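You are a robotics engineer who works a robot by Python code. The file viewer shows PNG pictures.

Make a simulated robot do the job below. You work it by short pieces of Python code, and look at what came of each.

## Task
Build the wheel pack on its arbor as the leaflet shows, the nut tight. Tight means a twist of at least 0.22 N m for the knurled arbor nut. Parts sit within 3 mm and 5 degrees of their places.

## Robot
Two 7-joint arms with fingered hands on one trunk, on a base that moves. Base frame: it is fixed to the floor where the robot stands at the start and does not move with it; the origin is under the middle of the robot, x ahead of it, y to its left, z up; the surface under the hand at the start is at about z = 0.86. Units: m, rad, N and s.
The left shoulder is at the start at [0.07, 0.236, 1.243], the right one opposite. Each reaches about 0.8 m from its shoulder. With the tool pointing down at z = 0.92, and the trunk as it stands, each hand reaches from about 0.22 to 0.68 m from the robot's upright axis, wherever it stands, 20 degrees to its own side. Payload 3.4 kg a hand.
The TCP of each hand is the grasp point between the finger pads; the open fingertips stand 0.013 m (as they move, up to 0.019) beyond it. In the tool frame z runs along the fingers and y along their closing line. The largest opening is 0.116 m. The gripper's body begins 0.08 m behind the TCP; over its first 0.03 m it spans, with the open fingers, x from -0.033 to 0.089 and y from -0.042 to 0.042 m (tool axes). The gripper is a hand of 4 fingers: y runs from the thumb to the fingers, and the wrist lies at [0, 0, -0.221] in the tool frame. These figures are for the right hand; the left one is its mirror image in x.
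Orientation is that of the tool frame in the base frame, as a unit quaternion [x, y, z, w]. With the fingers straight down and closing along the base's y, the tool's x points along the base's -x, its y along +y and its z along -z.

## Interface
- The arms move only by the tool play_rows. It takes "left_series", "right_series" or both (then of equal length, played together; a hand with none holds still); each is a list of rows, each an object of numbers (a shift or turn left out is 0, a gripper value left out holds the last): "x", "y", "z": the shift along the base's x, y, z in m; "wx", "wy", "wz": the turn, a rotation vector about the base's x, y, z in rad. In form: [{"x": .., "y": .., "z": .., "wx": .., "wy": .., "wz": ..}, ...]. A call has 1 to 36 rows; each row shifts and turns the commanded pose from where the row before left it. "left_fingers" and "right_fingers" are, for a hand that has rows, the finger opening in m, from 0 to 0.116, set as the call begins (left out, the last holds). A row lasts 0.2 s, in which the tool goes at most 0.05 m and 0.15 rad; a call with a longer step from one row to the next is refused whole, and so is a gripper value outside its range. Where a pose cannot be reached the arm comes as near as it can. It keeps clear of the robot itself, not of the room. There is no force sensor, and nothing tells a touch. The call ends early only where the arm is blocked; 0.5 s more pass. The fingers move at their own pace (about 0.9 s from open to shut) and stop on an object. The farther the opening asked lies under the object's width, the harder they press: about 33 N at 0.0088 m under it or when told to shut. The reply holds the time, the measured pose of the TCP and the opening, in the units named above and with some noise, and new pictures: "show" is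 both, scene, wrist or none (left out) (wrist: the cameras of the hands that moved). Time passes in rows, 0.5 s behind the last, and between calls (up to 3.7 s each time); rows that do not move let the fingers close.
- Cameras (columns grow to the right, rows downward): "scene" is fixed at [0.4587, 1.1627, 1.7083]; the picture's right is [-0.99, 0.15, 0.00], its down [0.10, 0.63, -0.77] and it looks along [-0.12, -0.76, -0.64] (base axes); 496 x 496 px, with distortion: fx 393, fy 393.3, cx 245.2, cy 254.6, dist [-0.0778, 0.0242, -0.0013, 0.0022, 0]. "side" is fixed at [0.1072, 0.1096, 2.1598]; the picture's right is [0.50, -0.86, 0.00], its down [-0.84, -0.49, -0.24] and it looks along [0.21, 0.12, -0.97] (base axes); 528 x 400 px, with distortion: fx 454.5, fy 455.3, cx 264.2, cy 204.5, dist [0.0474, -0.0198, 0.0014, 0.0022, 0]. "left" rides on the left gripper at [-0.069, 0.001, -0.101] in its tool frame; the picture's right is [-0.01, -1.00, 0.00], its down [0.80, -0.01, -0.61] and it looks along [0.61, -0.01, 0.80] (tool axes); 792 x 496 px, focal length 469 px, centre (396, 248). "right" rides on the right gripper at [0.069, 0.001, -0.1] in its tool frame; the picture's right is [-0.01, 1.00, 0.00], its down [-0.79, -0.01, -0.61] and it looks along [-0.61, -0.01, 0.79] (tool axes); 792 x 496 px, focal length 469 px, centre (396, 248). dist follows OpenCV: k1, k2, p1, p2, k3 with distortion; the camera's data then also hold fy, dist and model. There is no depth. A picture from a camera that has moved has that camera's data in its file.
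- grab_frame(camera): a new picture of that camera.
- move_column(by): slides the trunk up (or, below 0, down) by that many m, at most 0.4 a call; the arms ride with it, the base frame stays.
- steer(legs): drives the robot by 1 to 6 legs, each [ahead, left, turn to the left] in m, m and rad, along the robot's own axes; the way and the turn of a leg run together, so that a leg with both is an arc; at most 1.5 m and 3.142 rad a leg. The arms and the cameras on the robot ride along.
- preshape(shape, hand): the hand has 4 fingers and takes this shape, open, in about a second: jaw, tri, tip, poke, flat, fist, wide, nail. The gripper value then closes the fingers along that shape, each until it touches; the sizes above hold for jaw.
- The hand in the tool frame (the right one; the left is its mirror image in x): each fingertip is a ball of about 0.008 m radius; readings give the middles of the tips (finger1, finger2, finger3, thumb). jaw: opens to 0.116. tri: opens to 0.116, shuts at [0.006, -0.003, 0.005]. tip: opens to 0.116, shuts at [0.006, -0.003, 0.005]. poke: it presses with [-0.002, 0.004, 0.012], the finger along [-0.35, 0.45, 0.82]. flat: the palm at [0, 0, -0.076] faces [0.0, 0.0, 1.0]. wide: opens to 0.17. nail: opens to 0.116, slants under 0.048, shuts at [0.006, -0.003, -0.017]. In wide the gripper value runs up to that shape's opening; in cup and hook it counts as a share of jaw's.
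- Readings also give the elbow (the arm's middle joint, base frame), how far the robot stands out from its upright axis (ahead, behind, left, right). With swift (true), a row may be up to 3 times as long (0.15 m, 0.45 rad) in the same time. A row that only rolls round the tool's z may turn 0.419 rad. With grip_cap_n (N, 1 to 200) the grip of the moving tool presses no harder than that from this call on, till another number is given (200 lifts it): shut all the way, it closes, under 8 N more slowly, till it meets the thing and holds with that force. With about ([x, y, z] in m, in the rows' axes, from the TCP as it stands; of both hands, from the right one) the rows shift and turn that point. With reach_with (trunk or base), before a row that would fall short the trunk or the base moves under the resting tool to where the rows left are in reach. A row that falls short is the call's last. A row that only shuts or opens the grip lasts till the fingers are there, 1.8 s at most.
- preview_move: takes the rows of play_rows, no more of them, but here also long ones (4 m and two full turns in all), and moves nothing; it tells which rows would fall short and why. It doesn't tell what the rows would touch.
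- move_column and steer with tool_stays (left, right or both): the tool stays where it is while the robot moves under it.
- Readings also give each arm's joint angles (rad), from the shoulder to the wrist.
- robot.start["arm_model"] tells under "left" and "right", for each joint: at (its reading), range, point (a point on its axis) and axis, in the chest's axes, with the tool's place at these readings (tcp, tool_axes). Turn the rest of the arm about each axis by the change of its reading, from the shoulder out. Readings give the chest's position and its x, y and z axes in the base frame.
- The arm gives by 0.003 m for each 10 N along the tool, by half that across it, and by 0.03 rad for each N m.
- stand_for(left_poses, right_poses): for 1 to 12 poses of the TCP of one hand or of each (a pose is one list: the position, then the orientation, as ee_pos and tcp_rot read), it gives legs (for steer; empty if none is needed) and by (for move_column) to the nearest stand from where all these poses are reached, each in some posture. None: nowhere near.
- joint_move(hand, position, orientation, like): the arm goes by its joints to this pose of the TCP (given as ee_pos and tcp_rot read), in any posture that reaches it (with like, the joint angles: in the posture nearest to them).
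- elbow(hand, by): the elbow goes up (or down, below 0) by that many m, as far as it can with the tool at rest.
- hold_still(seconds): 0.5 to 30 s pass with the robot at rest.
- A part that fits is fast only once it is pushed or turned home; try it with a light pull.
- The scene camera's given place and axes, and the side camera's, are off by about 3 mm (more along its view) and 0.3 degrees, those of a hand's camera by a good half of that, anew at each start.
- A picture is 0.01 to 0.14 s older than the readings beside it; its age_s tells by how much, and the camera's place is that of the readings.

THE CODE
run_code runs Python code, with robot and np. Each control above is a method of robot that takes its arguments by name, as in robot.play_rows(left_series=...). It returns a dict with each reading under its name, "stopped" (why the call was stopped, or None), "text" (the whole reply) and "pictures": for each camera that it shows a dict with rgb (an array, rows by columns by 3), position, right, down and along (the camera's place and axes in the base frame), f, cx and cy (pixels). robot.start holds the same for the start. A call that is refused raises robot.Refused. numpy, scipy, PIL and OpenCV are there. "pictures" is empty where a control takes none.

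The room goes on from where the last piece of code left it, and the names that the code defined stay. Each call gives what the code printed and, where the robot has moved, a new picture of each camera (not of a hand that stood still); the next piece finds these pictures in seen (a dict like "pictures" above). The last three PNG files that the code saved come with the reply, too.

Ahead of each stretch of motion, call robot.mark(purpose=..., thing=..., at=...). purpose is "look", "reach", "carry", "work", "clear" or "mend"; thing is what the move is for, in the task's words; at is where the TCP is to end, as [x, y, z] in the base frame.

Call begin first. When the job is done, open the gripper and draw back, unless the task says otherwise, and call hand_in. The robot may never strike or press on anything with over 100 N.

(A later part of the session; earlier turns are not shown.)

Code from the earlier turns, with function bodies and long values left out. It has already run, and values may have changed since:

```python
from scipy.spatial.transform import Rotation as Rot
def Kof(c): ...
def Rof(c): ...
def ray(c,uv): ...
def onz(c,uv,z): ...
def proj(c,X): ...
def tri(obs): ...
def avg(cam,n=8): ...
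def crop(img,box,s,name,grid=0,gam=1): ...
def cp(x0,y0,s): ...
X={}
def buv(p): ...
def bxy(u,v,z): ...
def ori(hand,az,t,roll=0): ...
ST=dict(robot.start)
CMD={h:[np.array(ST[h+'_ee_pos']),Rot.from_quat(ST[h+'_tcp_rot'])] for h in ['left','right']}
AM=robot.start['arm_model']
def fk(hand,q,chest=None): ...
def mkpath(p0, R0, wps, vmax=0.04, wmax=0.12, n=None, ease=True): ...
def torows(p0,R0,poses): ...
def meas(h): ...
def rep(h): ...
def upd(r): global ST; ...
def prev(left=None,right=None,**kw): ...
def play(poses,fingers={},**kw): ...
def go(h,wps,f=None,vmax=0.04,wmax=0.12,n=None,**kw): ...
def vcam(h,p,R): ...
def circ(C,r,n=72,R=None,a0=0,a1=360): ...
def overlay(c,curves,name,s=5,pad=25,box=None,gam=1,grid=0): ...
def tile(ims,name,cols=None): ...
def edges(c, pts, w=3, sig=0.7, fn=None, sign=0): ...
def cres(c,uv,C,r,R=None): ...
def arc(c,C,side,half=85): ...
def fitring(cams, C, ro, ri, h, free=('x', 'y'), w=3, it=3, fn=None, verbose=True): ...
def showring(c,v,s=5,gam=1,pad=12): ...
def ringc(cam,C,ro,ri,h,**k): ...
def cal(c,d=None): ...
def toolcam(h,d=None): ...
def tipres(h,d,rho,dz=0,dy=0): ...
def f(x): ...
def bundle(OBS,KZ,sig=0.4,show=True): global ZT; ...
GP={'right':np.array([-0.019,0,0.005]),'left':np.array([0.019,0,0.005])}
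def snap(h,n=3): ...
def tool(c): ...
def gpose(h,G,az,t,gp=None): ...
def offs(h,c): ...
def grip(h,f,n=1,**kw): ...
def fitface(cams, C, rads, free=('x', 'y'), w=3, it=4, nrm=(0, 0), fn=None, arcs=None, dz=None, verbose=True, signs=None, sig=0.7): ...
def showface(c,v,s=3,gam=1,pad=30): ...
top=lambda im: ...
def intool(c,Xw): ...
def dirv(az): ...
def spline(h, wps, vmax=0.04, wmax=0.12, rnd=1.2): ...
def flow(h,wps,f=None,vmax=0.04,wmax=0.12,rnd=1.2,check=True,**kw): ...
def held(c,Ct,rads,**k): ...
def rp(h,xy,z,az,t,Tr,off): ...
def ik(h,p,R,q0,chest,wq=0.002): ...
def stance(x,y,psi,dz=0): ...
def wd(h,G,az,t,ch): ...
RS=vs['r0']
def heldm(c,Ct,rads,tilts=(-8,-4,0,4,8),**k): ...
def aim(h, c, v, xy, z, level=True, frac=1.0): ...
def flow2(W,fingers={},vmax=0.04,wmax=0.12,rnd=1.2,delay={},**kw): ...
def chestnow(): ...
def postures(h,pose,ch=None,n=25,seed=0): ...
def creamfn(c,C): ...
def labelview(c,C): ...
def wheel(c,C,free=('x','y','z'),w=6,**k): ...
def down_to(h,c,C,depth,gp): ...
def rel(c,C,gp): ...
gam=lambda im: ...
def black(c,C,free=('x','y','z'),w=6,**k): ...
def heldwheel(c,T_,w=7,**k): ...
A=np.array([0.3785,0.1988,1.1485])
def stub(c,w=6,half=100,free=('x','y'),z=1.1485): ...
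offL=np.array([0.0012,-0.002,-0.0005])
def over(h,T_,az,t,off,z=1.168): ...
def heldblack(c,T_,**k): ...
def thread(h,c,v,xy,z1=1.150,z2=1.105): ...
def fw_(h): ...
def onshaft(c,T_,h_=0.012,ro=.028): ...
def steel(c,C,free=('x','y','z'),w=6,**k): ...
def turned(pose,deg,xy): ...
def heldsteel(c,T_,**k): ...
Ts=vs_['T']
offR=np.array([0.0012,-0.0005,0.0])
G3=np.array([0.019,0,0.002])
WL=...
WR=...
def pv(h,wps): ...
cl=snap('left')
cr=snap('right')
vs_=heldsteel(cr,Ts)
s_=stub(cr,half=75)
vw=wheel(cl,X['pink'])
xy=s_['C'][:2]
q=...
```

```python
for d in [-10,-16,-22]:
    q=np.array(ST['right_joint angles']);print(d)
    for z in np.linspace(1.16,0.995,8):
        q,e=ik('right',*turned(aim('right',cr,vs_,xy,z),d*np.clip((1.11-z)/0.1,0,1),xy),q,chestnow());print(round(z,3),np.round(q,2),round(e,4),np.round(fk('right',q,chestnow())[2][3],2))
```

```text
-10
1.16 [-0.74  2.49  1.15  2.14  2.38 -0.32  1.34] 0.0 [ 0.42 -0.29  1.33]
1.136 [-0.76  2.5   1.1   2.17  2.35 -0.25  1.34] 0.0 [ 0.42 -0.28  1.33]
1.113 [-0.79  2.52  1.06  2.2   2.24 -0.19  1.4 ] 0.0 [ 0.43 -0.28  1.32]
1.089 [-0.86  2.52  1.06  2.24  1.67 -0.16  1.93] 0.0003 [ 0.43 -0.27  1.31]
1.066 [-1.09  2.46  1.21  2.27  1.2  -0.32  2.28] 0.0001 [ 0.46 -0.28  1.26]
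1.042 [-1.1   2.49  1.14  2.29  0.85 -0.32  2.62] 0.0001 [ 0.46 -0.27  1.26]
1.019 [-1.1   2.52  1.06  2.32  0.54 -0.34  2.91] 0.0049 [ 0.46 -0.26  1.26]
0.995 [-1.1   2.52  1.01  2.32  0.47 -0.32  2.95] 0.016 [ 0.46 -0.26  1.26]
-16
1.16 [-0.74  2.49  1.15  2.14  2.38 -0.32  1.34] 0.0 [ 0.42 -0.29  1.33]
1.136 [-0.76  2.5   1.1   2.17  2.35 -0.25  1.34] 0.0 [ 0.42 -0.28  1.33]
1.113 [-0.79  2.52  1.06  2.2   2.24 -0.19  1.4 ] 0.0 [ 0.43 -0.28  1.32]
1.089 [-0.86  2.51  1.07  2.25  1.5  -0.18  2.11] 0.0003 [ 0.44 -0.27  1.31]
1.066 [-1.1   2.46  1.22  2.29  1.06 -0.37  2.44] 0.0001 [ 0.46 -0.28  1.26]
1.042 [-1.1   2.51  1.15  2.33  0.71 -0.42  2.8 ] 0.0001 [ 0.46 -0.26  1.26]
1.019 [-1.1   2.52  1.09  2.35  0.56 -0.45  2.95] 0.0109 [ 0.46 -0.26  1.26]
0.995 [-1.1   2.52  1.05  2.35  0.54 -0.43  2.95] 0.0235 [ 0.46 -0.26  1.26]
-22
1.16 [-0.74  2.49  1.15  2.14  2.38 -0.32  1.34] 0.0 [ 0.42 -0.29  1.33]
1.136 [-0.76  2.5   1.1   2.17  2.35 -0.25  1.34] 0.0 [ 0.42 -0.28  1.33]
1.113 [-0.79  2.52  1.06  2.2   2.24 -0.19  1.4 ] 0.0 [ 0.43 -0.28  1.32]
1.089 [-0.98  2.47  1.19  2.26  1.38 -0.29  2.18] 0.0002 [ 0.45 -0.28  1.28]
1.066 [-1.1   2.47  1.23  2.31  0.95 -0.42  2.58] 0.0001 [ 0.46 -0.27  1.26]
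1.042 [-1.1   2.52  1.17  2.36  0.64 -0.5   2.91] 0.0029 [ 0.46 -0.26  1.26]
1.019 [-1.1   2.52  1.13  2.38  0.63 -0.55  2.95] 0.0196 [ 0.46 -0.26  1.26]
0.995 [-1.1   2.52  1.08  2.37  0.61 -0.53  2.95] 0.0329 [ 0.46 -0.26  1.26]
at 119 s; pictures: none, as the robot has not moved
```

```python
for d in [0,10,18,26]:
    q=np.array(ST['right_joint angles']);print(d)
    for z in np.linspace(1.16,0.997,8):
        q,e=ik('right',*turned(aim('right',cr,vs_,xy,z),d*np.clip((1.16-z)/0.16,0,1),xy),q,chestnow());print(round(z,3),np.round(q,2),round(e,4),np.round(fk('right',q,chestnow())[2][3],2))
```

```text
0
1.16 [-0.74  2.49  1.15  2.14  2.38 -0.32  1.34] 0.0 [ 0.42 -0.29  1.33]
1.137 [-0.76  2.5   1.1   2.17  2.35 -0.25  1.34] 0.0 [ 0.42 -0.28  1.33]
1.113 [-0.79  2.52  1.06  2.2   2.25 -0.19  1.39] 0.0 [ 0.43 -0.28  1.32]
1.09 [-0.86  2.52  1.05  2.22  1.99 -0.16  1.59] 0.0001 [ 0.43 -0.27  1.31]
1.067 [-0.94  2.52  1.05  2.23  1.65 -0.14  1.85] 0.0002 [ 0.44 -0.27  1.29]
1.044 [-1.09  2.48  1.11  2.23  1.36 -0.2   2.04] 0.0001 [ 0.46 -0.27  1.26]
1.02 [-1.1   2.52  1.05  2.23  1.02 -0.15  2.34] 0.0003 [ 0.46 -0.26  1.26]
0.997 [-1.1   2.52  0.97  2.24  0.59 -0.11  2.73] 0.0098 [ 0.46 -0.26  1.26]
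10
1.16 [-0.74  2.49  1.15  2.14  2.38 -0.32  1.34] 0.0 [ 0.42 -0.29  1.33]
1.137 [-0.8   2.49  1.13  2.16  2.35 -0.28  1.3 ] 0.0 [ 0.43 -0.28  1.32]
1.113 [-0.87  2.49  1.12  2.17  2.33 -0.26  1.25] 0.0 [ 0.44 -0.28  1.3 ]
1.09 [-0.94  2.49  1.11  2.17  2.3  -0.23  1.19] 0.0 [ 0.44 -0.28  1.29]
1.067 [-1.02  2.49  1.11  2.16  2.27 -0.22  1.14] 0.0 [ 0.45 -0.27  1.27]
1.044 [-1.1   2.49  1.11  2.15  2.27 -0.21  1.06] 0.0 [ 0.46 -0.27  1.26]
1.02 [-1.1   2.52  1.03  2.14  2.56 -0.16  0.71] 0.0029 [ 0.46 -0.26  1.26]
0.997 [-1.1   2.52  0.96  2.15  2.81 -0.13  0.42] 0.013 [ 0.46 -0.26  1.26]
18
1.16 [-0.74  2.49  1.15  2.14  2.38 -0.32  1.34] 0.0 [ 0.42 -0.29  1.33]
1.137 [-0.84  2.48  1.16  2.14  2.36 -0.31  1.26] 0.0 [ 0.43 -0.28  1.31]
1.113 [-0.94  2.47  1.18  2.14  2.35 -0.31  1.17] 0.0 [ 0.44 -0.28  1.29]
1.09 [-1.05  2.46  1.2   2.13  2.34 -0.33  1.08] 0.0 [ 0.45 -0.28  1.27]
1.067 [-1.1   2.47  1.17  2.11  2.44 -0.32  0.89] 0.0 [ 0.46 -0.27  1.26]
1.044 [-1.1   2.51  1.09  2.08  2.7  -0.3   0.57] 0.0001 [ 0.46 -0.26  1.26]
1.02 [-1.1   2.52  1.03  2.08  2.81 -0.29  0.41] 0.0099 [ 0.46 -0.26  1.26]
0.997 [-1.1   2.52  0.99  2.1   2.81 -0.28  0.36] 0.0225 [ 0.46 -0.26  1.26]
26
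1.16 [-0.74  2.49  1.15  2.14  2.38 -0.32  1.34] 0.0 [ 0.42 -0.29  1.33]
1.137 [-0.87  2.47  1.19  2.13  2.37 -0.34  1.23] 0.0 [ 0.43 -0.29  1.3 ]
1.113 [-1.    2.46  1.23  2.11  2.38 -0.37  1.1 ] 0.0 [ 0.45 -0.28  1.28]
1.09 [-1.1   2.46  1.25  2.09  2.43 -0.4   0.93] 0.0 [ 0.46 -0.28  1.26]
1.067 [-1.1   2.49  1.16  2.05  2.68 -0.4   0.62] 0.0 [ 0.46 -0.27  1.26]
1.044 [-1.1   2.52  1.09  2.03  2.81 -0.41  0.42] 0.0068 [ 0.46 -0.26  1.26]
1.02 [-1.1   2.52  1.05  2.04  2.81 -0.41  0.36] 0.0209 [ 0.46 -0.26  1.26]
0.997 [-1.1   2.52  1.01  2.06  2.81 -0.41  0.29] 0.0346 [ 0.46 -0.26  1.26]
at 119 s; pictures: none, as the robot has not moved
```

```python
play({'right':thread('right',cr,vs_,xy,1.158,1.105),'left':mkpath(*CMD['left'],[down_to('left',cl,vw['C'],0.0105,G3)],vmax=0.012)})
cl=snap('left');cr=snap('right');offs('right',cr)
vw=wheel(cl,vw['C']);rel(cl,vw['C'],G3)
tile([overlay(cr,[circ(tool(cr)[0]+tool(cr)[1].apply(vs_['T']),.0278)],None,3,pad=60,gam=0.8)],'a.png')
print(tool(cr)[0]+tool(cr)[1].apply(vs_['T']))
```

```text
right pos [0.3786 0.2041 1.1166] err mm [ 2.3  0.9 -0.3] rot err deg [-0.01 -0.21 -0.06] grip 0.0393 q [-0.78  2.52  1.02  2.21  2.29 -0.14  1.34] elbow [0.4205, -0.2767, 1.3233]
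left pos [0.2583 0.3554 0.913 ] err mm [0.6 0.9 0.5] rot err deg [-0.06 -0.03 -0.18] grip 0.1401 q [-0.76  1.07  0.55  2.02  2.18 -1.28  0.07] elbow [-0.1267, 0.4238, 1.0643]
right true-cmd mm [ 1.8  0.1 -1.7] deg [ 0.13 -0.27  0.1 ]
[0.255  0.3587 0.9055] tilt deg [0. 0.] {} res 0.28 120
part rel. to pinch: fwd 0.1  y -0.6  up 10.6 mm
[0.3793 0.1995 1.104 ]
at 121 s; pictures: scene, right, left, side, a.png
```

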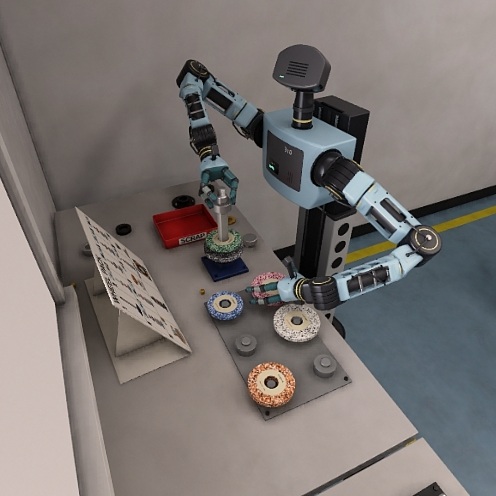

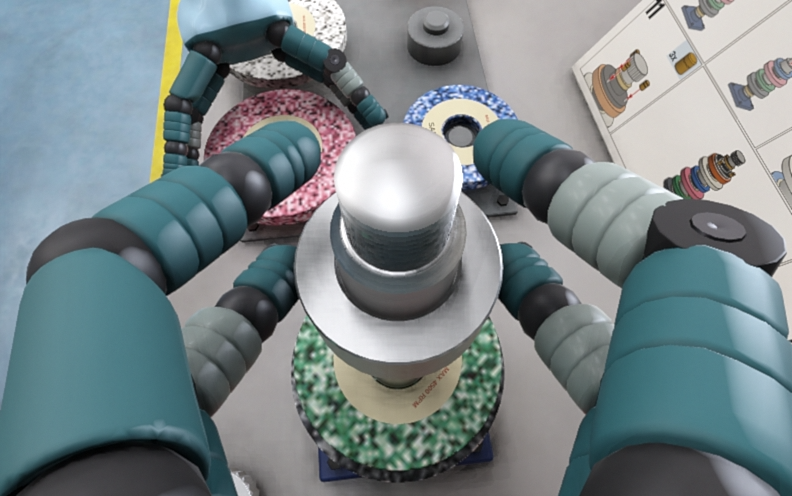

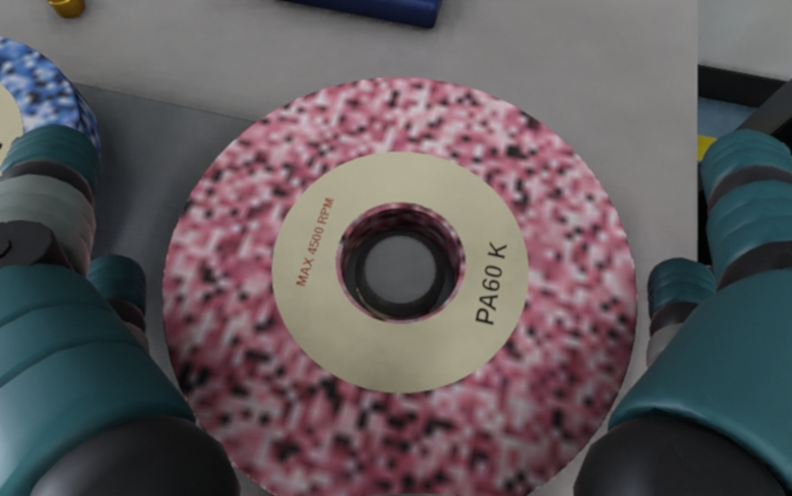

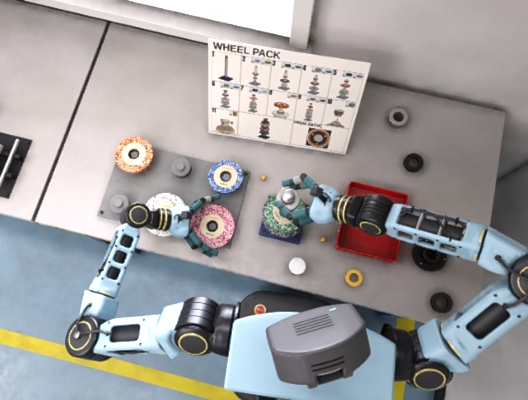

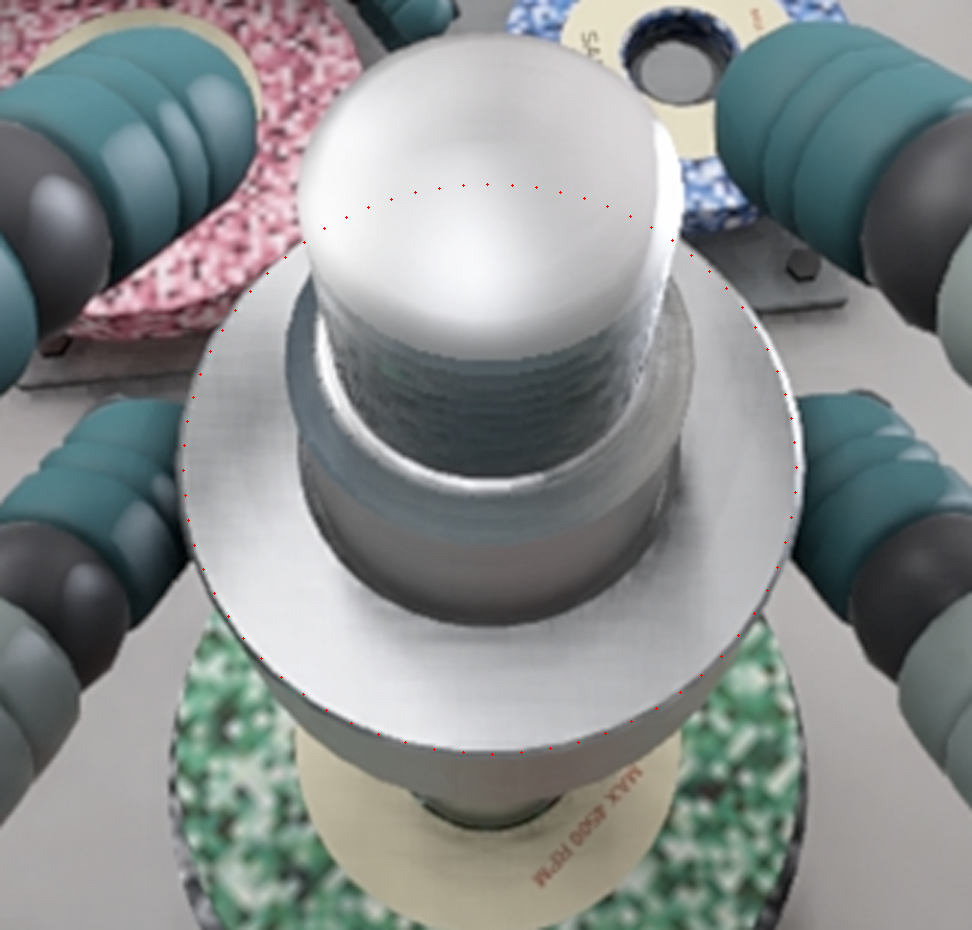

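```python
p=CMD['right'][0]+[0,0,0.9985-1.105]
flow2({'right':[(p,None)],'left':[(CMD['left'][0]+[0,0,0.00001],None)]},{'left':0.10},vmax=0.011)
cl=snap('left');vw=wheel(cl,vw['C']);rel(cl,vw['C'],G3);Tw=intool(cl,vw['C']);print(np.array(ST['left_fingertips']))
cr=snap('right');offs('right',cr);vb2=onshaft(cr,vs_['T'],0.022)
tile([overlay(cr,[circ(tool(cr)[0]+tool(cr)[1].apply(vs_['T']),.0278)],None,3,pad=60,gam=0.8)],'a.png')
```

```text
right pos [0.3779 0.2039 1.0122] err mm [1.6 0.7 1.8] rot err deg [-0.11  0.07 -0.08] grip 0.0389 q [-1.17  2.51  1.03  2.23  0.74 -0.15  2.55] elbow [0.4665, -0.264, 1.2421]
left pos [0.2582 0.3557 0.9129] err mm [0.5 1.2 0.4] rot err deg [-0.06 -0.03 -0.18] grip 0.101 q [-0.78  1.09  0.55  2.02  2.19 -1.27  0.06] elbow [-0.124, 0.4278, 1.0655]
[0.2567 0.358  0.9055] tilt deg [0. 0.] {} res 0.26 120
part rel. to pinch: fwd 1.9  y 0.3  up 10.8 mm
[[-0.019   0.0578  0.0061]
 [ 0.0185  0.0676  0.0007]
 [ 0.0192 -0.068   0.0009]
 [-0.0187 -0.058   0.0053]]
right true-cmd mm [ 1.1 -1.3  1.1] deg [-0.06 -0.04  0.09]
on shaft [0.3789 0.1972 1.0017] [-0.0109  0.0005  0.0006] 0.25
at 124 s; pictures: scene, right, left, side, a.png
```

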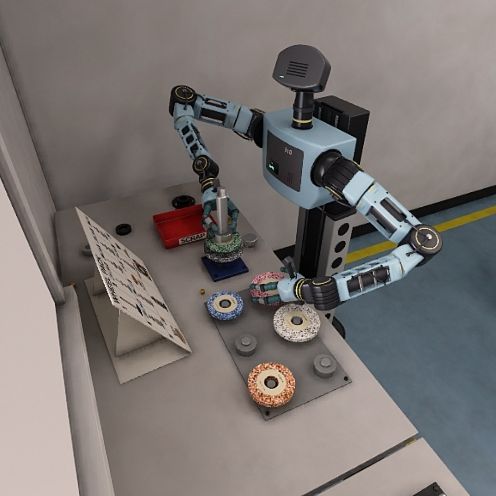

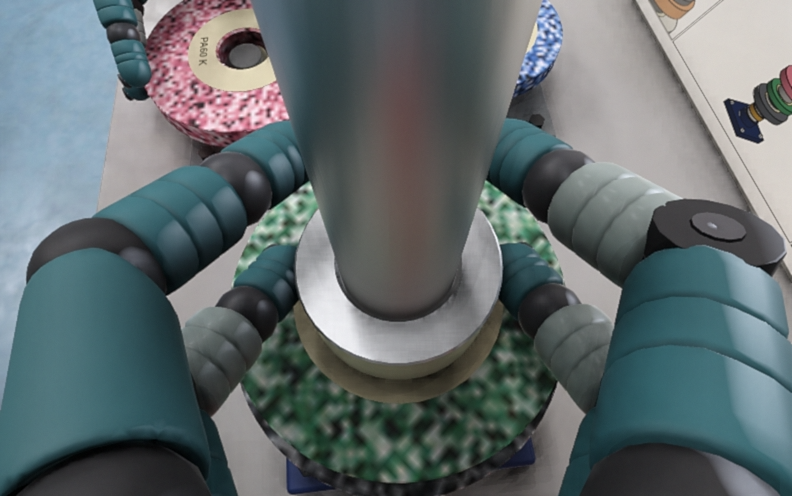

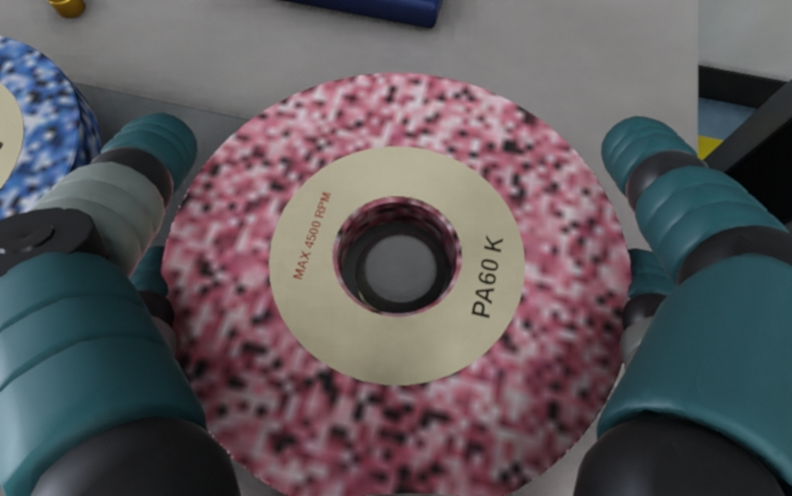

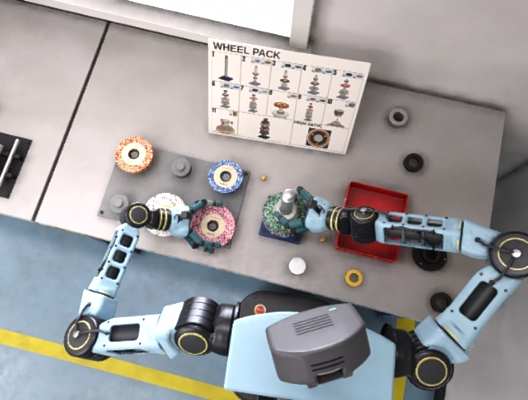

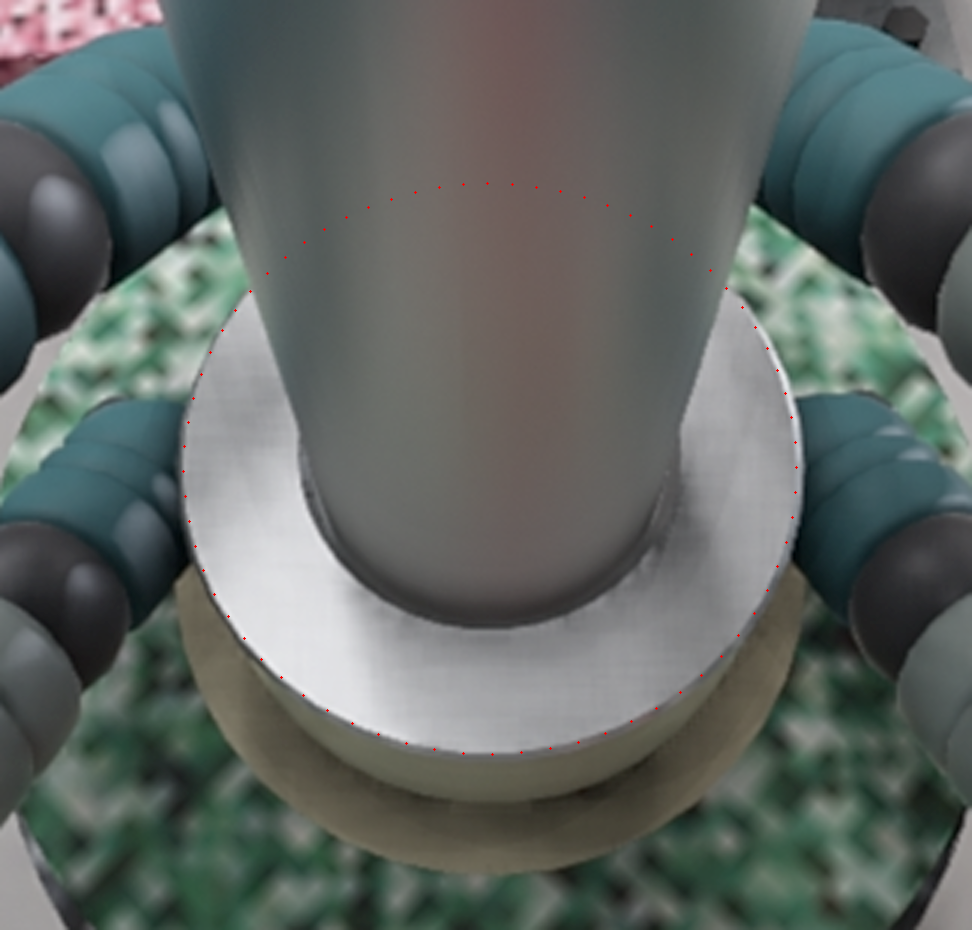

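```python
robot.mark(purpose='carry',thing='pink wheel (left hand); the right hand lets the spacer go',at=rp('left',A,1.014,-60,60,Tw,offL)[0].tolist())
play({'right':[tuple(CMD['right'])],'left':mkpath(*CMD['left'],[(CMD['left'][0]+[0,0,0.03],None)],vmax=0.007)},{'right':0.08})
print(np.array(ST['left_fingertips']),np.array(ST['right_fingertips']))
cl=snap('left');vw=heldwheel(cl,Tw);rel(cl,vw['C'],G3)
cr=snap('right');vb2=onshaft(cr,vs_['T'],0.022)
def jac(h,q,ch):
    t,M,pts=fk(h,q,ch);J=np.zeros((6,7))
    for i in range(7):
        d=np.zeros(7);d[i]=1e-4;t2,M2,_=fk(h,q+d,ch);J[:3,i]=(t2-t)/1e-4;J[3:,i]=Rot.from_matrix(M2@M.T).as_rotvec()/1e-4
    return t,M,J
def sim(h,wps,q=None,start=None,ch=None,pr=True):
    ch=ch or chestnow();q=np.array(ST[h+'_joint angles'] if q is None else q,float);lo,hi=np.array(AM[h]['range']).T;p0,R0=start or CMD[h]
    for w in wps:
        for p,R in mkpath(p0,R0,[w],0.01,0.03,ease=False):
            for it in range(2):
                t,M,J=jac(h,q,ch);e=np.r_[p-t,0.25*(R*Rot.from_matrix(M).inv()).as_rotvec()];J[3:]*=0.25
                fr=np.ones(7)
                for k in range(2):
                    Jf=J*fr;dq=Jf.T@np.linalg.solve(Jf@Jf.T+1e-4*np.eye(6),e);fr=np.where(((q+dq>hi-.01)|(q+dq<lo+.01)),0,fr)
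                q=np.clip(q+dq,lo,hi)
        p0,R0=p,R
        if pr:print(np.round(p,3),np.round(q,2),'err',round(np.linalg.norm(e),4),'elbow',np.round(fk(h,q,ch)[2][3],2))
    return q,(p0,R0)
X['black1']=np.array([0.7244,-0.0489,0.874])
for dz in [0,0.08]:
    ch=chestnow();ch=(ch[0]+[0,0,dz],ch[1]);print('dz',dz)
    q,st=sim('right',[gpose('right',[0.395,0.115,1.02],100,62)],pr=False);st=(st[0]+[0,0,dz],st[1])
    sim('right',[gpose('right',[0.58,0.03,1.0],72,62),gpose('right',X['black1'],50,62),gpose('right',[0.6,0.03,1.05],65,62),gpose('right',[A[0],A[1],1.19],100,62),gpose('right',[A[0],A[1],1.02],100,62)],q,st,ch)
    st=(CMD['left'][0]+[0,0,dz],CMD['left'][1])
    sim('left',[gpose('left',[0.29,0.32,1.19],-60,60,G3),gpose('left',[A[0],A[1],1.19],-60,60,G3),gpose('left',[A[0],A[1],1.0],-60,60,G3)],None,st,ch)
```

```text
right pos [0.3791 0.201  1.0124] err mm [ 2.8 -2.2  2. ] rot err deg [-0.03  0.01 -0.12] grip 0.0808 q [-1.17  2.5   1.03  2.23  0.74 -0.15  2.54] elbow [0.4667, -0.2654, 1.2417]
left pos [0.2567 0.3558 0.9425] err mm [-1.   1.3 -0. ] rot err deg [-0.06 -0.03 -0.18] grip 0.101 q [-0.79  1.07  0.65  2.07  2.2  -1.32  0.14] elbow [-0.128, 0.4246, 1.0662]
[[-0.019   0.0578  0.0061]
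 [ 0.0193  0.0676  0.0021]
 [ 0.0186 -0.0668  0.0005]
 [-0.0187 -0.058   0.0053]] [[ 0.0192  0.0476  0.0052]
 [-0.0181  0.048   0.0047]
 [-0.019  -0.0482  0.0047]
 [ 0.0197 -0.048   0.005 ]]
held [0.2568 0.3552 0.9297] in tool [0.0099 0.     0.0026] about tool y 7.6, other 0.1 res 0.24
part rel. to pinch: fwd 5.1  y 0.0  up 7.5 mm
on shaft [0.3784 0.1976 0.9967] [-0.0146  0.0003  0.0048] 0.25
dz 0
[0.581 0.034 1.019] [-0.61  2.12  0.32  2.16  0.8   0.08  2.52] err 0.0001 elbow [ 0.4  -0.39  1.27]
[ 0.727 -0.045  0.893] [-1.13  2.25  0.39  1.68  1.89  0.34  1.54] err 0.001 elbow [ 0.45 -0.34  1.22]
[0.602 0.034 1.069] [-0.44  2.2   0.3   2.17  2.06 -0.01  1.46] err 0.0002 elbow [ 0.38 -0.38  1.3 ]
[0.378 0.203 1.209] [-0.73  2.47  1.22  2.09  2.44 -0.39  1.33] err 0.0002 elbow [ 0.41 -0.29  1.33]
[0.378 0.203 1.039] [-0.97  2.55  0.91  2.22  2.36  0.03  1.05] err 0.0079 elbow [ 0.45 -0.26  1.28]
[0.294 0.313 1.207] [-0.51  1.5   1.07  2.06  2.59 -1.38  0.77] err 0.0002 elbow [-0.06  0.48  1.16]
[0.382 0.192 1.207] [-0.61  1.96  1.05  2.13  2.7  -0.86  0.82] err 0.0002 elbow [0.01 0.48 1.26]
[0.382 0.192 1.017] [-1.    1.89  0.83  2.27  2.53 -0.52  0.44] err 0.0002 elbow [0.02 0.49 1.21]
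dz 0.08
[0.581 0.034 1.019] [-1.13  1.98  0.67  2.08  0.78  0.02  2.27] err 0.0042 elbow [ 0.41 -0.39  1.28]
[ 0.727 -0.045  0.893] [-1.14  2.57  0.08  1.66  2.06  0.61  1.67] err 0.041 elbow [ 0.47 -0.27  1.31]
[0.602 0.034 1.069] [-0.62  2.57  0.09  2.14  1.97  0.48  1.65] err 0.0002 elbow [ 0.41 -0.29  1.41]
[0.378 0.203 1.209] [-0.64  2.57  0.88  2.24  0.68  0.09  3.  ] err 0.01 elbow [ 0.4  -0.28  1.43]
[0.378 0.203 1.039] [-1.14  2.57  0.88  2.25  0.25 -0.16  3.  ] err 0.2081 elbow [ 0.47 -0.25  1.33]
[0.294 0.313 1.207] [-0.59  1.34  0.95  2.18  2.45 -1.32  0.65] err 0.0002 elbow [-0.08  0.47  1.2 ]
[0.382 0.192 1.207] [-0.69  1.9   0.89  2.25  2.62 -0.71  0.68] err 0.0002 elbow [0.01 0.48 1.32]
[0.382 0.192 1.017] [-1.13  2.02  0.67  2.19  2.86 -0.36 -0.07] err 0.0017 elbow [0.06 0.49 1.28]
at 127 s; pictures: scene, right, left, side
```

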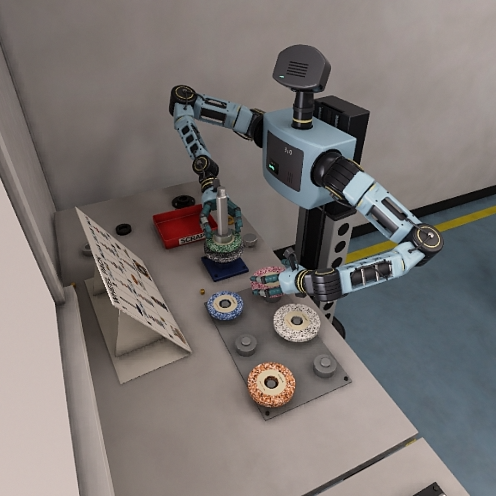

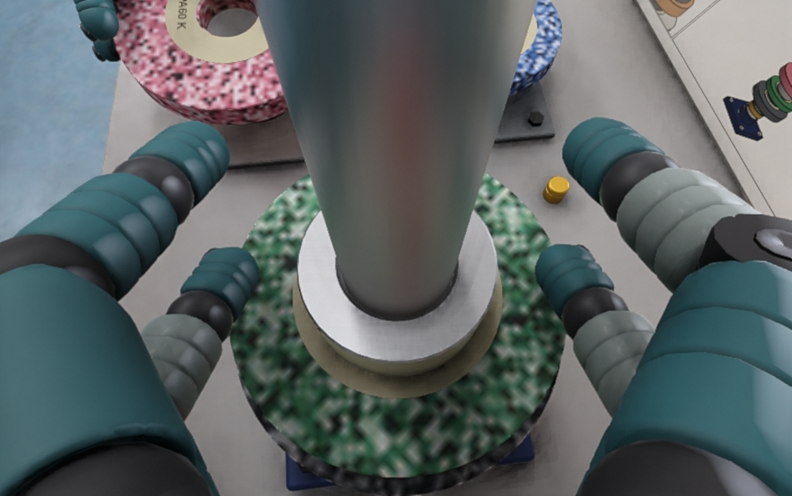

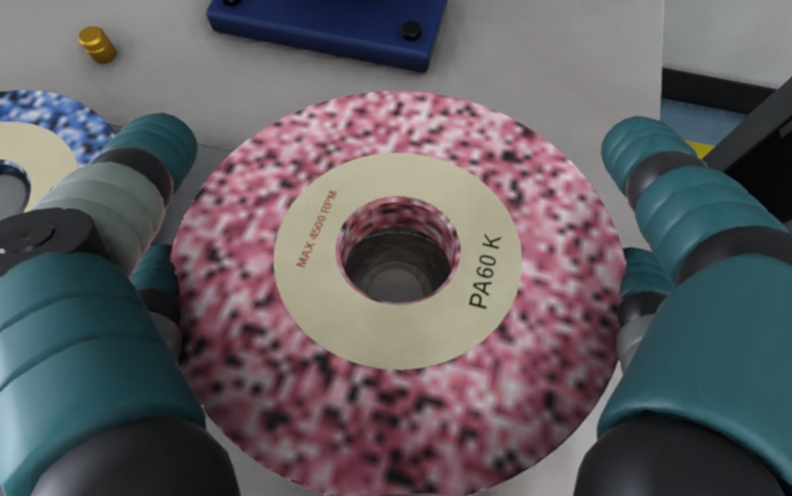

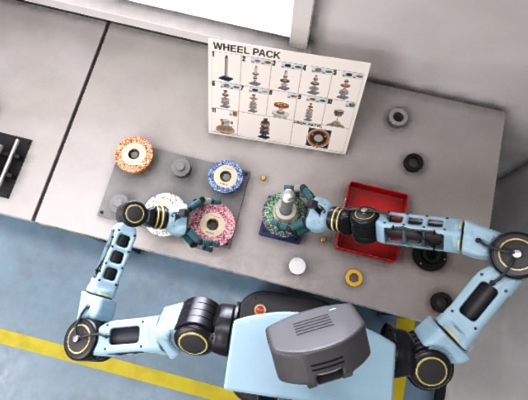

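```python
cl=snap('left');vw=heldwheel(cl,vw['T'],tilts=(4,8,12));rel(cl,vw['C'],G3)
cr=snap('right');crop(cr,(50,0,330,140),5,'a.png',gam=0.7)
```

```text
held [0.2568 0.3552 0.9297] in tool [0.0099 0.     0.0026] about tool y 7.7, other 0.1 res 0.25
part rel. to pinch: fwd 5.1  y 0.0  up 7.5 mm
at 127 s; pictures: a.png
```

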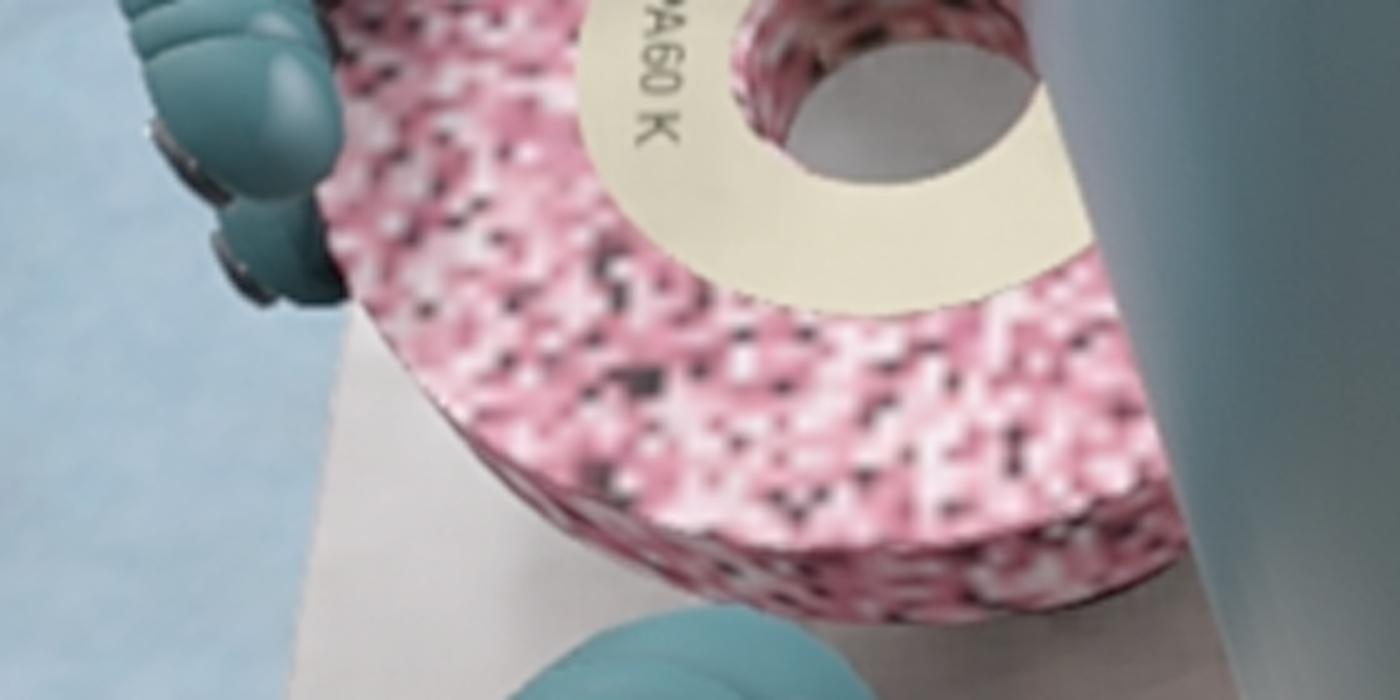

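```python
robot.mark(purpose='mend',thing='pink wheel',at=(CMD['left'][0]+[0,0,-0.025]).tolist())
pl=CMD['left'][0]-0.003*fw_('left')+[0,0,-0.0245]
flow2({'left':[(pl,None)],'right':[gpose('right',[0.398,0.11,1.03],100,62)]},vmax=0.014)
grip('left',0.14,n=4)
cl=snap('left');vw=wheel(cl,X['pink']);rel(cl,vw['C'],G3)
```

```text
left pos [0.2576 0.3564 0.9181] err mm [ 1.4 -0.7  0.1] rot err deg [-0.06 -0.03 -0.18] grip 0.101 q [-0.77  1.07  0.58  2.02  2.19 -1.3   0.08] elbow [-0.1291, 0.4219, 1.0624]
right pos [0.3992 0.1124 1.05  ] err mm [ 2.  -2.   0.9] rot err deg [ 0.12  0.   -0.07] grip 0.0808 q [-0.6   2.33  0.53  2.41  0.79  0.18  2.55] elbow [0.4026, -0.3411, 1.3141]
left pos [0.256  0.358  0.9197] err mm [-0.2  0.9  1.7] rot err deg [ 0.1   0.06 -0.11] grip 0.1416 q [-0.77  1.07  0.58  2.02  2.19 -1.3   0.08] elbow [-0.1291, 0.4219, 1.0624]
[[-0.0192  0.0778 -0.0029]
 [ 0.0196  0.0778 -0.0028]
 [ 0.0184 -0.0779 -0.0021]
 [-0.0192 -0.0778 -0.0027]]
[0.2534 0.3608 0.9086] tilt deg [0. 0.] {} res 0.83 117
part rel. to pinch: fwd 0.9  y -1.7  up 7.1 mm
at 132 s; pictures: scene, right, left, side
```

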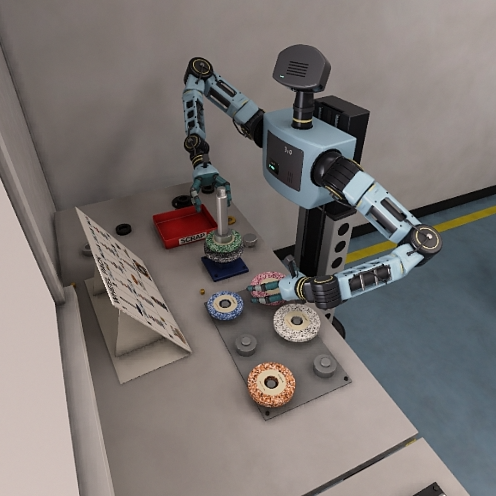

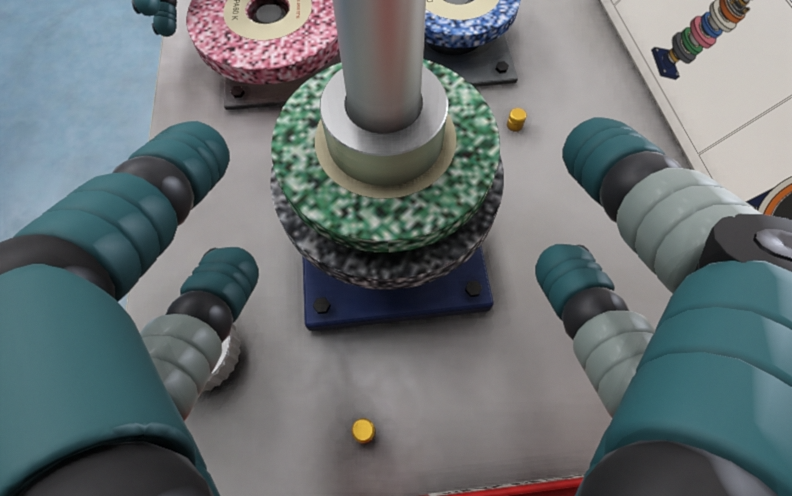

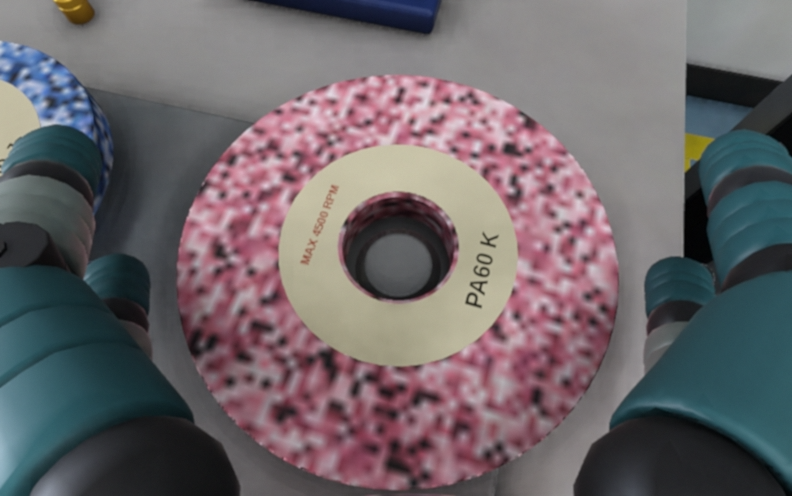

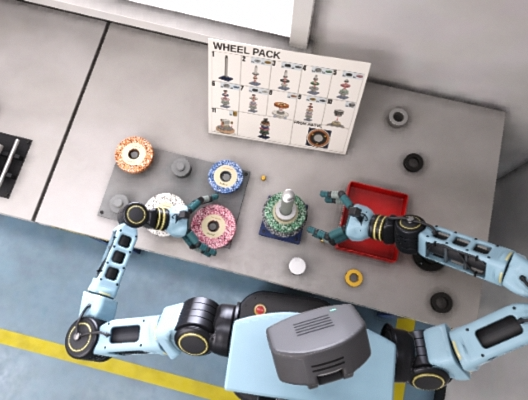

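```python
vw=wheel(cl,[0.2558,0.357,0.905],w=9);vw=wheel(cl,vw['C'],free=('x','y','z','a','b'));rel(cl,vw['C'],G3)
for dz in [0,0.08]:
    ch=chestnow();ch=(ch[0]+[0,0,dz],ch[1]);print('dz',dz)
    q,e=ik('left',*CMD['left'],np.array([-0.3,0.45,0.2,2.0,1.5,-1.6,0.2]),ch);print(np.round(q,2),fk('left',q,ch)[2][3])
    sim('left',[gpose('left',[0.29,0.32,1.19],-60,60,G3),gpose('left',[A[0],A[1],1.19],-60,60,G3),gpose('left',[A[0],A[1],1.0],-60,60,G3),gpose('left',X['blue'],-50,60,G3),gpose('left',[A[0],A[1],1.19],-60,60,G3),gpose('left',[A[0],A[1],1.03],-60,60,G3),gpose('left',X['white'],-45,60,G3),gpose('left',[A[0],A[1],1.19],-60,60,G3)],q,None,ch)
    st=gpose('right',[0.6,0.0,1.04],62,62)
    q,e=ik('right',*st,np.array([0.3,0.5,-0.5,2.0,0.5,-0.9,1.8]),ch);print(np.round(q,2),fk('right',q,ch)[2][3])
    sim('right',[gpose('right',X['black1'],50,62),gpose('right',[0.6,0.03,1.05],65,62),gpose('right',[A[0],A[1],1.19],100,62),gpose('right',[A[0],A[1],1.02],100,62),gpose('right',[0.58,0.03,1.0],65,62),gpose('right',X['silver2'],22,62),gpose('right',[A[0],A[1],1.19],100,62)],q,st,ch)
```

```text
[0.258  0.356  0.9052] tilt deg [0. 0.] {} res 0.3 120
[0.2579 0.356  0.9053] tilt deg [ 0.3 -0.3] {} res 0.25 120
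part rel. to pinch: fwd 7.3  y -0.2  up 3.8 mm
dz 0
[-0.3   0.56  0.55  2.    1.77 -1.79  0.29] [-0.074   0.3477  0.9434]
[0.294 0.313 1.207] [ 0.53  1.13  0.25  2.05  2.3  -1.62  1.05] err 0.0005 elbow [0.   0.48 1.08]
[0.382 0.192 1.207] [ 1.07  0.88 -0.42  2.12  1.98 -1.36  1.33] err 0.0003 elbow [0.11 0.47 1.1 ]
[0.382 0.192 1.017] [ 0.41  1.04 -0.42  2.26  1.81 -1.03  0.91] err 0.0002 elbow [0.01 0.46 1.04]
[0.403 0.398 0.92 ] [ 0.21  1.06 -0.24  1.64  2.06 -1.17  0.29] err 0.0002 elbow [-0.01  0.46  1.03]
[0.382 0.192 1.207] [ 1.09  0.91 -0.45  2.12  2.01 -1.33  1.31] err 0.0002 elbow [0.1  0.47 1.11]
[0.382 0.192 1.047] [ 0.53  1.08 -0.45  2.27  1.87 -1.03  0.97] err 0.0002 elbow [0.02 0.47 1.06]
[0.221 0.489 0.921] [-0.64  0.94  0.73  1.66  2.12 -1.53  0.06] err 0.0002 elbow [-0.13  0.41  1.03]
[0.382 0.192 1.207] [-0.46  2.    0.87  2.12  2.8  -0.84  0.72] err 0.0003 elbow [0.01 0.47 1.28]
[ 0.3   0.79 -0.05  2.22  1.14 -1.16  1.51] [ 0.3574 -0.3644  0.9864]
[ 0.727 -0.045  0.893] [ 0.21  0.65 -0.13  1.67  1.08 -0.77  1.12] err 0.0002 elbow [ 0.34 -0.34  0.95]
[0.602 0.034 1.069] [ 0.44  0.72 -0.16  2.16  1.12 -1.2   1.5 ] err 0.0002 elbow [ 0.38 -0.34  0.99]
[0.378 0.203 1.209] [ 1.11  0.21 -0.58  2.08  1.29 -1.46  1.71] err 0.0002 elbow [ 0.46 -0.16  1.07]
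[0.378 0.203 1.039] [ 0.63  0.41 -0.74  2.22  1.08 -1.17  1.45] err 0.0002 elbow [ 0.4  -0.24  0.97]
[0.582 0.034 1.019] [ 0.27  0.85 -0.22  2.23  1.09 -0.98  1.53] err 0.0001 elbow [ 0.35 -0.38  0.99]
[0.83  0.058 0.904] [ 0.69  0.23 -0.4   1.18  0.06 -0.74  1.98] err 0.0008 elbow [ 0.4  -0.19  0.97]
[0.378 0.203 1.209] [ 1.07  0.14 -0.53  2.08  1.24 -1.54  1.68] err 0.0002 elbow [ 0.45 -0.15  1.05]
dz 0.08
[-0.33  0.51  0.44  1.83  1.66 -1.72  0.05] [-0.0773  0.3324  1.0166]
[0.294 0.313 1.207] [ 0.21  0.9   0.43  2.17  2.11 -1.69  0.96] err 0.0002 elbow [-0.    0.45  1.09]
[0.382 0.192 1.207] [ 0.67  0.81 -0.25  2.23  1.81 -1.37  1.22] err 0.0003 elbow [0.08 0.45 1.11]
[0.382 0.192 1.017] [ 0.1   0.81 -0.3   2.18  1.6  -1.12  0.73] err 0.0002 elbow [-0.    0.41  1.05]
[0.403 0.398 0.92 ] [ 0.15  0.8  -0.14  1.47  1.83 -1.27  0.15] err 0.0002 elbow [0.   0.42 1.06]
[0.382 0.192 1.207] [ 0.7   0.87 -0.29  2.23  1.85 -1.32  1.2 ] err 0.0002 elbow [0.08 0.46 1.12]
[0.382 0.192 1.047] [ 0.19  0.9  -0.32  2.22  1.67 -1.09  0.81] err 0.0002 elbow [0.   0.43 1.08]
[0.221 0.489 0.921] [-0.53  0.91  0.5   1.49  2.07 -1.46 -0.13] err 0.0002 elbow [-0.11  0.4   1.1 ]
[0.382 0.192 1.207] [-0.44  2.    0.61  2.24  2.84 -0.66  0.49] err 0.0005 elbow [0.   0.47 1.35]
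[ 0.09  0.82 -0.1   2.18  1.09 -0.91  1.4 ] [ 0.3225 -0.3844  1.0578]
[ 0.727 -0.045  0.893] [ 0.2   0.63 -0.25  1.47  1.23 -0.57  0.9 ] err 0.0002 elbow [ 0.33 -0.33  1.03]
[0.602 0.034 1.069] [ 0.23  0.76 -0.21  2.13  1.08 -0.96  1.4 ] err 0.0002 elbow [ 0.34 -0.36  1.05]
[0.378 0.203 1.209] [ 0.87  0.3  -0.65  2.19  1.18 -1.35  1.61] err 0.0002 elbow [ 0.43 -0.19  1.09]
[0.378 0.203 1.039] [ 0.45  0.47 -0.81  2.16  1.02 -1.    1.28] err 0.0002 elbow [ 0.36 -0.27  1.02]
[0.582 0.034 1.019] [ 0.12  0.88 -0.32  2.15  1.03 -0.74  1.44] err 0.0001 elbow [ 0.33 -0.39  1.07]
[0.83  0.058 0.904] [ 0.65  0.1  -0.27  0.93 -0.06 -0.49  1.91] err 0.0017 elbow [ 0.39 -0.17  1.04]
[0.378 0.203 1.209] [ 0.81  0.23 -0.6   2.19  1.14 -1.43  1.57] err 0.0002 elbow [ 0.42 -0.18  1.08]
at 132 s; pictures: none, as the robot has not moved
```

```python
robot.mark(purpose='mend',thing='pink wheel',at=(CMD['left'][0]+0.01*fw_('left')+[0,0,-0.007]).tolist())
r=upd(robot.elbow(hand='left',by=-0.10));rep('left')
cl=snap('left');vw=wheel(cl,vw['C']);rel(cl,vw['C'],G3)
go('left',[down_to('left',cl,vw['C']+0.003*fw_('left'),0.0105,G3)],vmax=0.008)
cl=snap('left');vw=wheel(cl,vw['C']);rel(cl,vw['C'],G3)
grip('left',0.10,n=6)
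cl=snap('left');vw=wheel(cl,vw['C']);rel(cl,vw['C'],G3);Tw=intool(cl,vw['C'])
```

```text
left pos [0.2561 0.3578 0.9197] err mm [-0.1  0.7  1.7] rot err deg [ 0.1   0.06 -0.11] grip 0.1417 q [-0.39  0.67  0.53  2.02  1.86 -1.68  0.26] elbow [-0.0926, 0.3665, 0.9639]
[0.2579 0.356  0.9052] tilt deg [0. 0.] {} res 0.27 120
part rel. to pinch: fwd 7.0  y -0.3  up 3.6 mm
left pos [0.2604 0.3491 0.9129] err mm [-0.5  0.8  1.7] rot err deg [ 0.12 -0.02 -0.25] grip 0.1417 q [-0.4   0.66  0.5   2.03  1.83 -1.65  0.26] elbow [-0.0956, 0.3626, 0.9628]
[0.2577 0.3563 0.9049] tilt deg [0. 0.] {} res 0.3 120
part rel. to pinch: fwd -2.2  y 0.7  up 10.5 mm
left pos [0.2603 0.3494 0.9124] err mm [-0.6  1.1  1.2] rot err deg [ 0.13  0.22 -0.01] grip 0.1004 q [-0.4   0.66  0.5   2.03  1.84 -1.66  0.26] elbow [-0.0925, 0.365, 0.9663]
[[-0.019   0.058   0.0052]
 [ 0.019   0.0689  0.0013]
 [ 0.0181 -0.0692  0.001 ]
 [-0.0192 -0.0576  0.0045]]
[0.2557 0.3567 0.9044] tilt deg [0. 0.] {} res 0.26 120
part rel. to pinch: fwd -1.5  y -0.4  up 10.7 mm
at 137 s; pictures: scene, left, side
```

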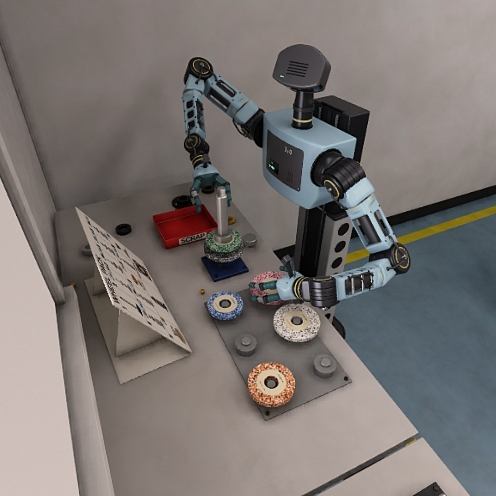

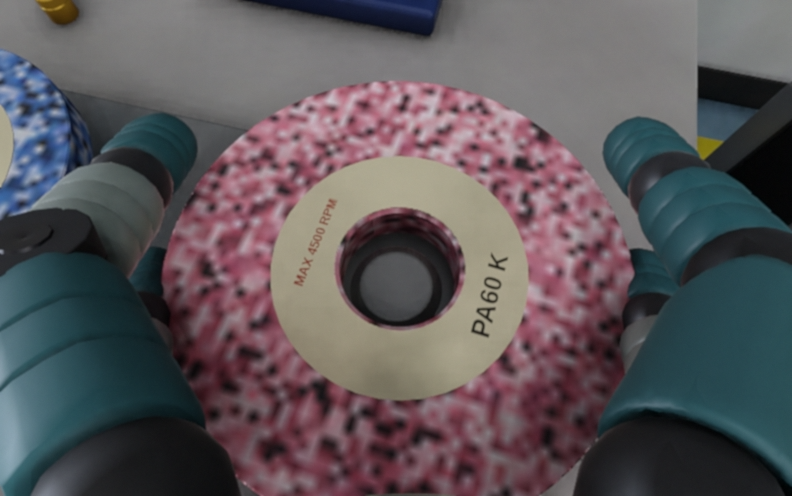

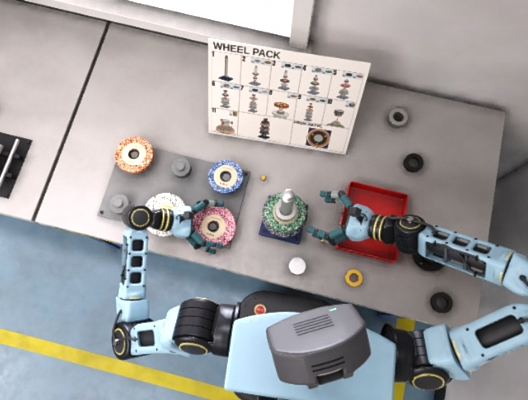

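```python
robot.mark(purpose='carry',thing='pink wheel',at=rp('left',A,1.014,-60,60,Tw,offL)[0].tolist())
go('left',[(CMD['left'][0]+[0,0,0.03],None)],vmax=0.007);print(np.array(ST['left_fingertips']))
cl=snap('left');vw=heldwheel(cl,Tw);rel(cl,vw['C'],G3)
```

```text
left pos [0.26   0.3486 0.9404] err mm [-0.9  0.3 -0.8] rot err deg [ 0.12 -0.02 -0.25] grip 0.1004 q [-0.38  0.69  0.55  2.08  1.88 -1.67  0.34] elbow [-0.0914, 0.3698, 0.9662]
[[-0.019   0.058   0.0052]
 [ 0.019   0.0689  0.0013]
 [ 0.0191 -0.0678  0.0011]
 [-0.0192 -0.0576  0.0045]]
held [0.2562 0.3552 0.9326] in tool [ 0.012  -0.0002 -0.0031] about tool y 5.0, other -1.2 res 0.23
part rel. to pinch: fwd -0.9  y -0.2  up 8.6 mm
at 139 s; pictures: scene, left, side
```

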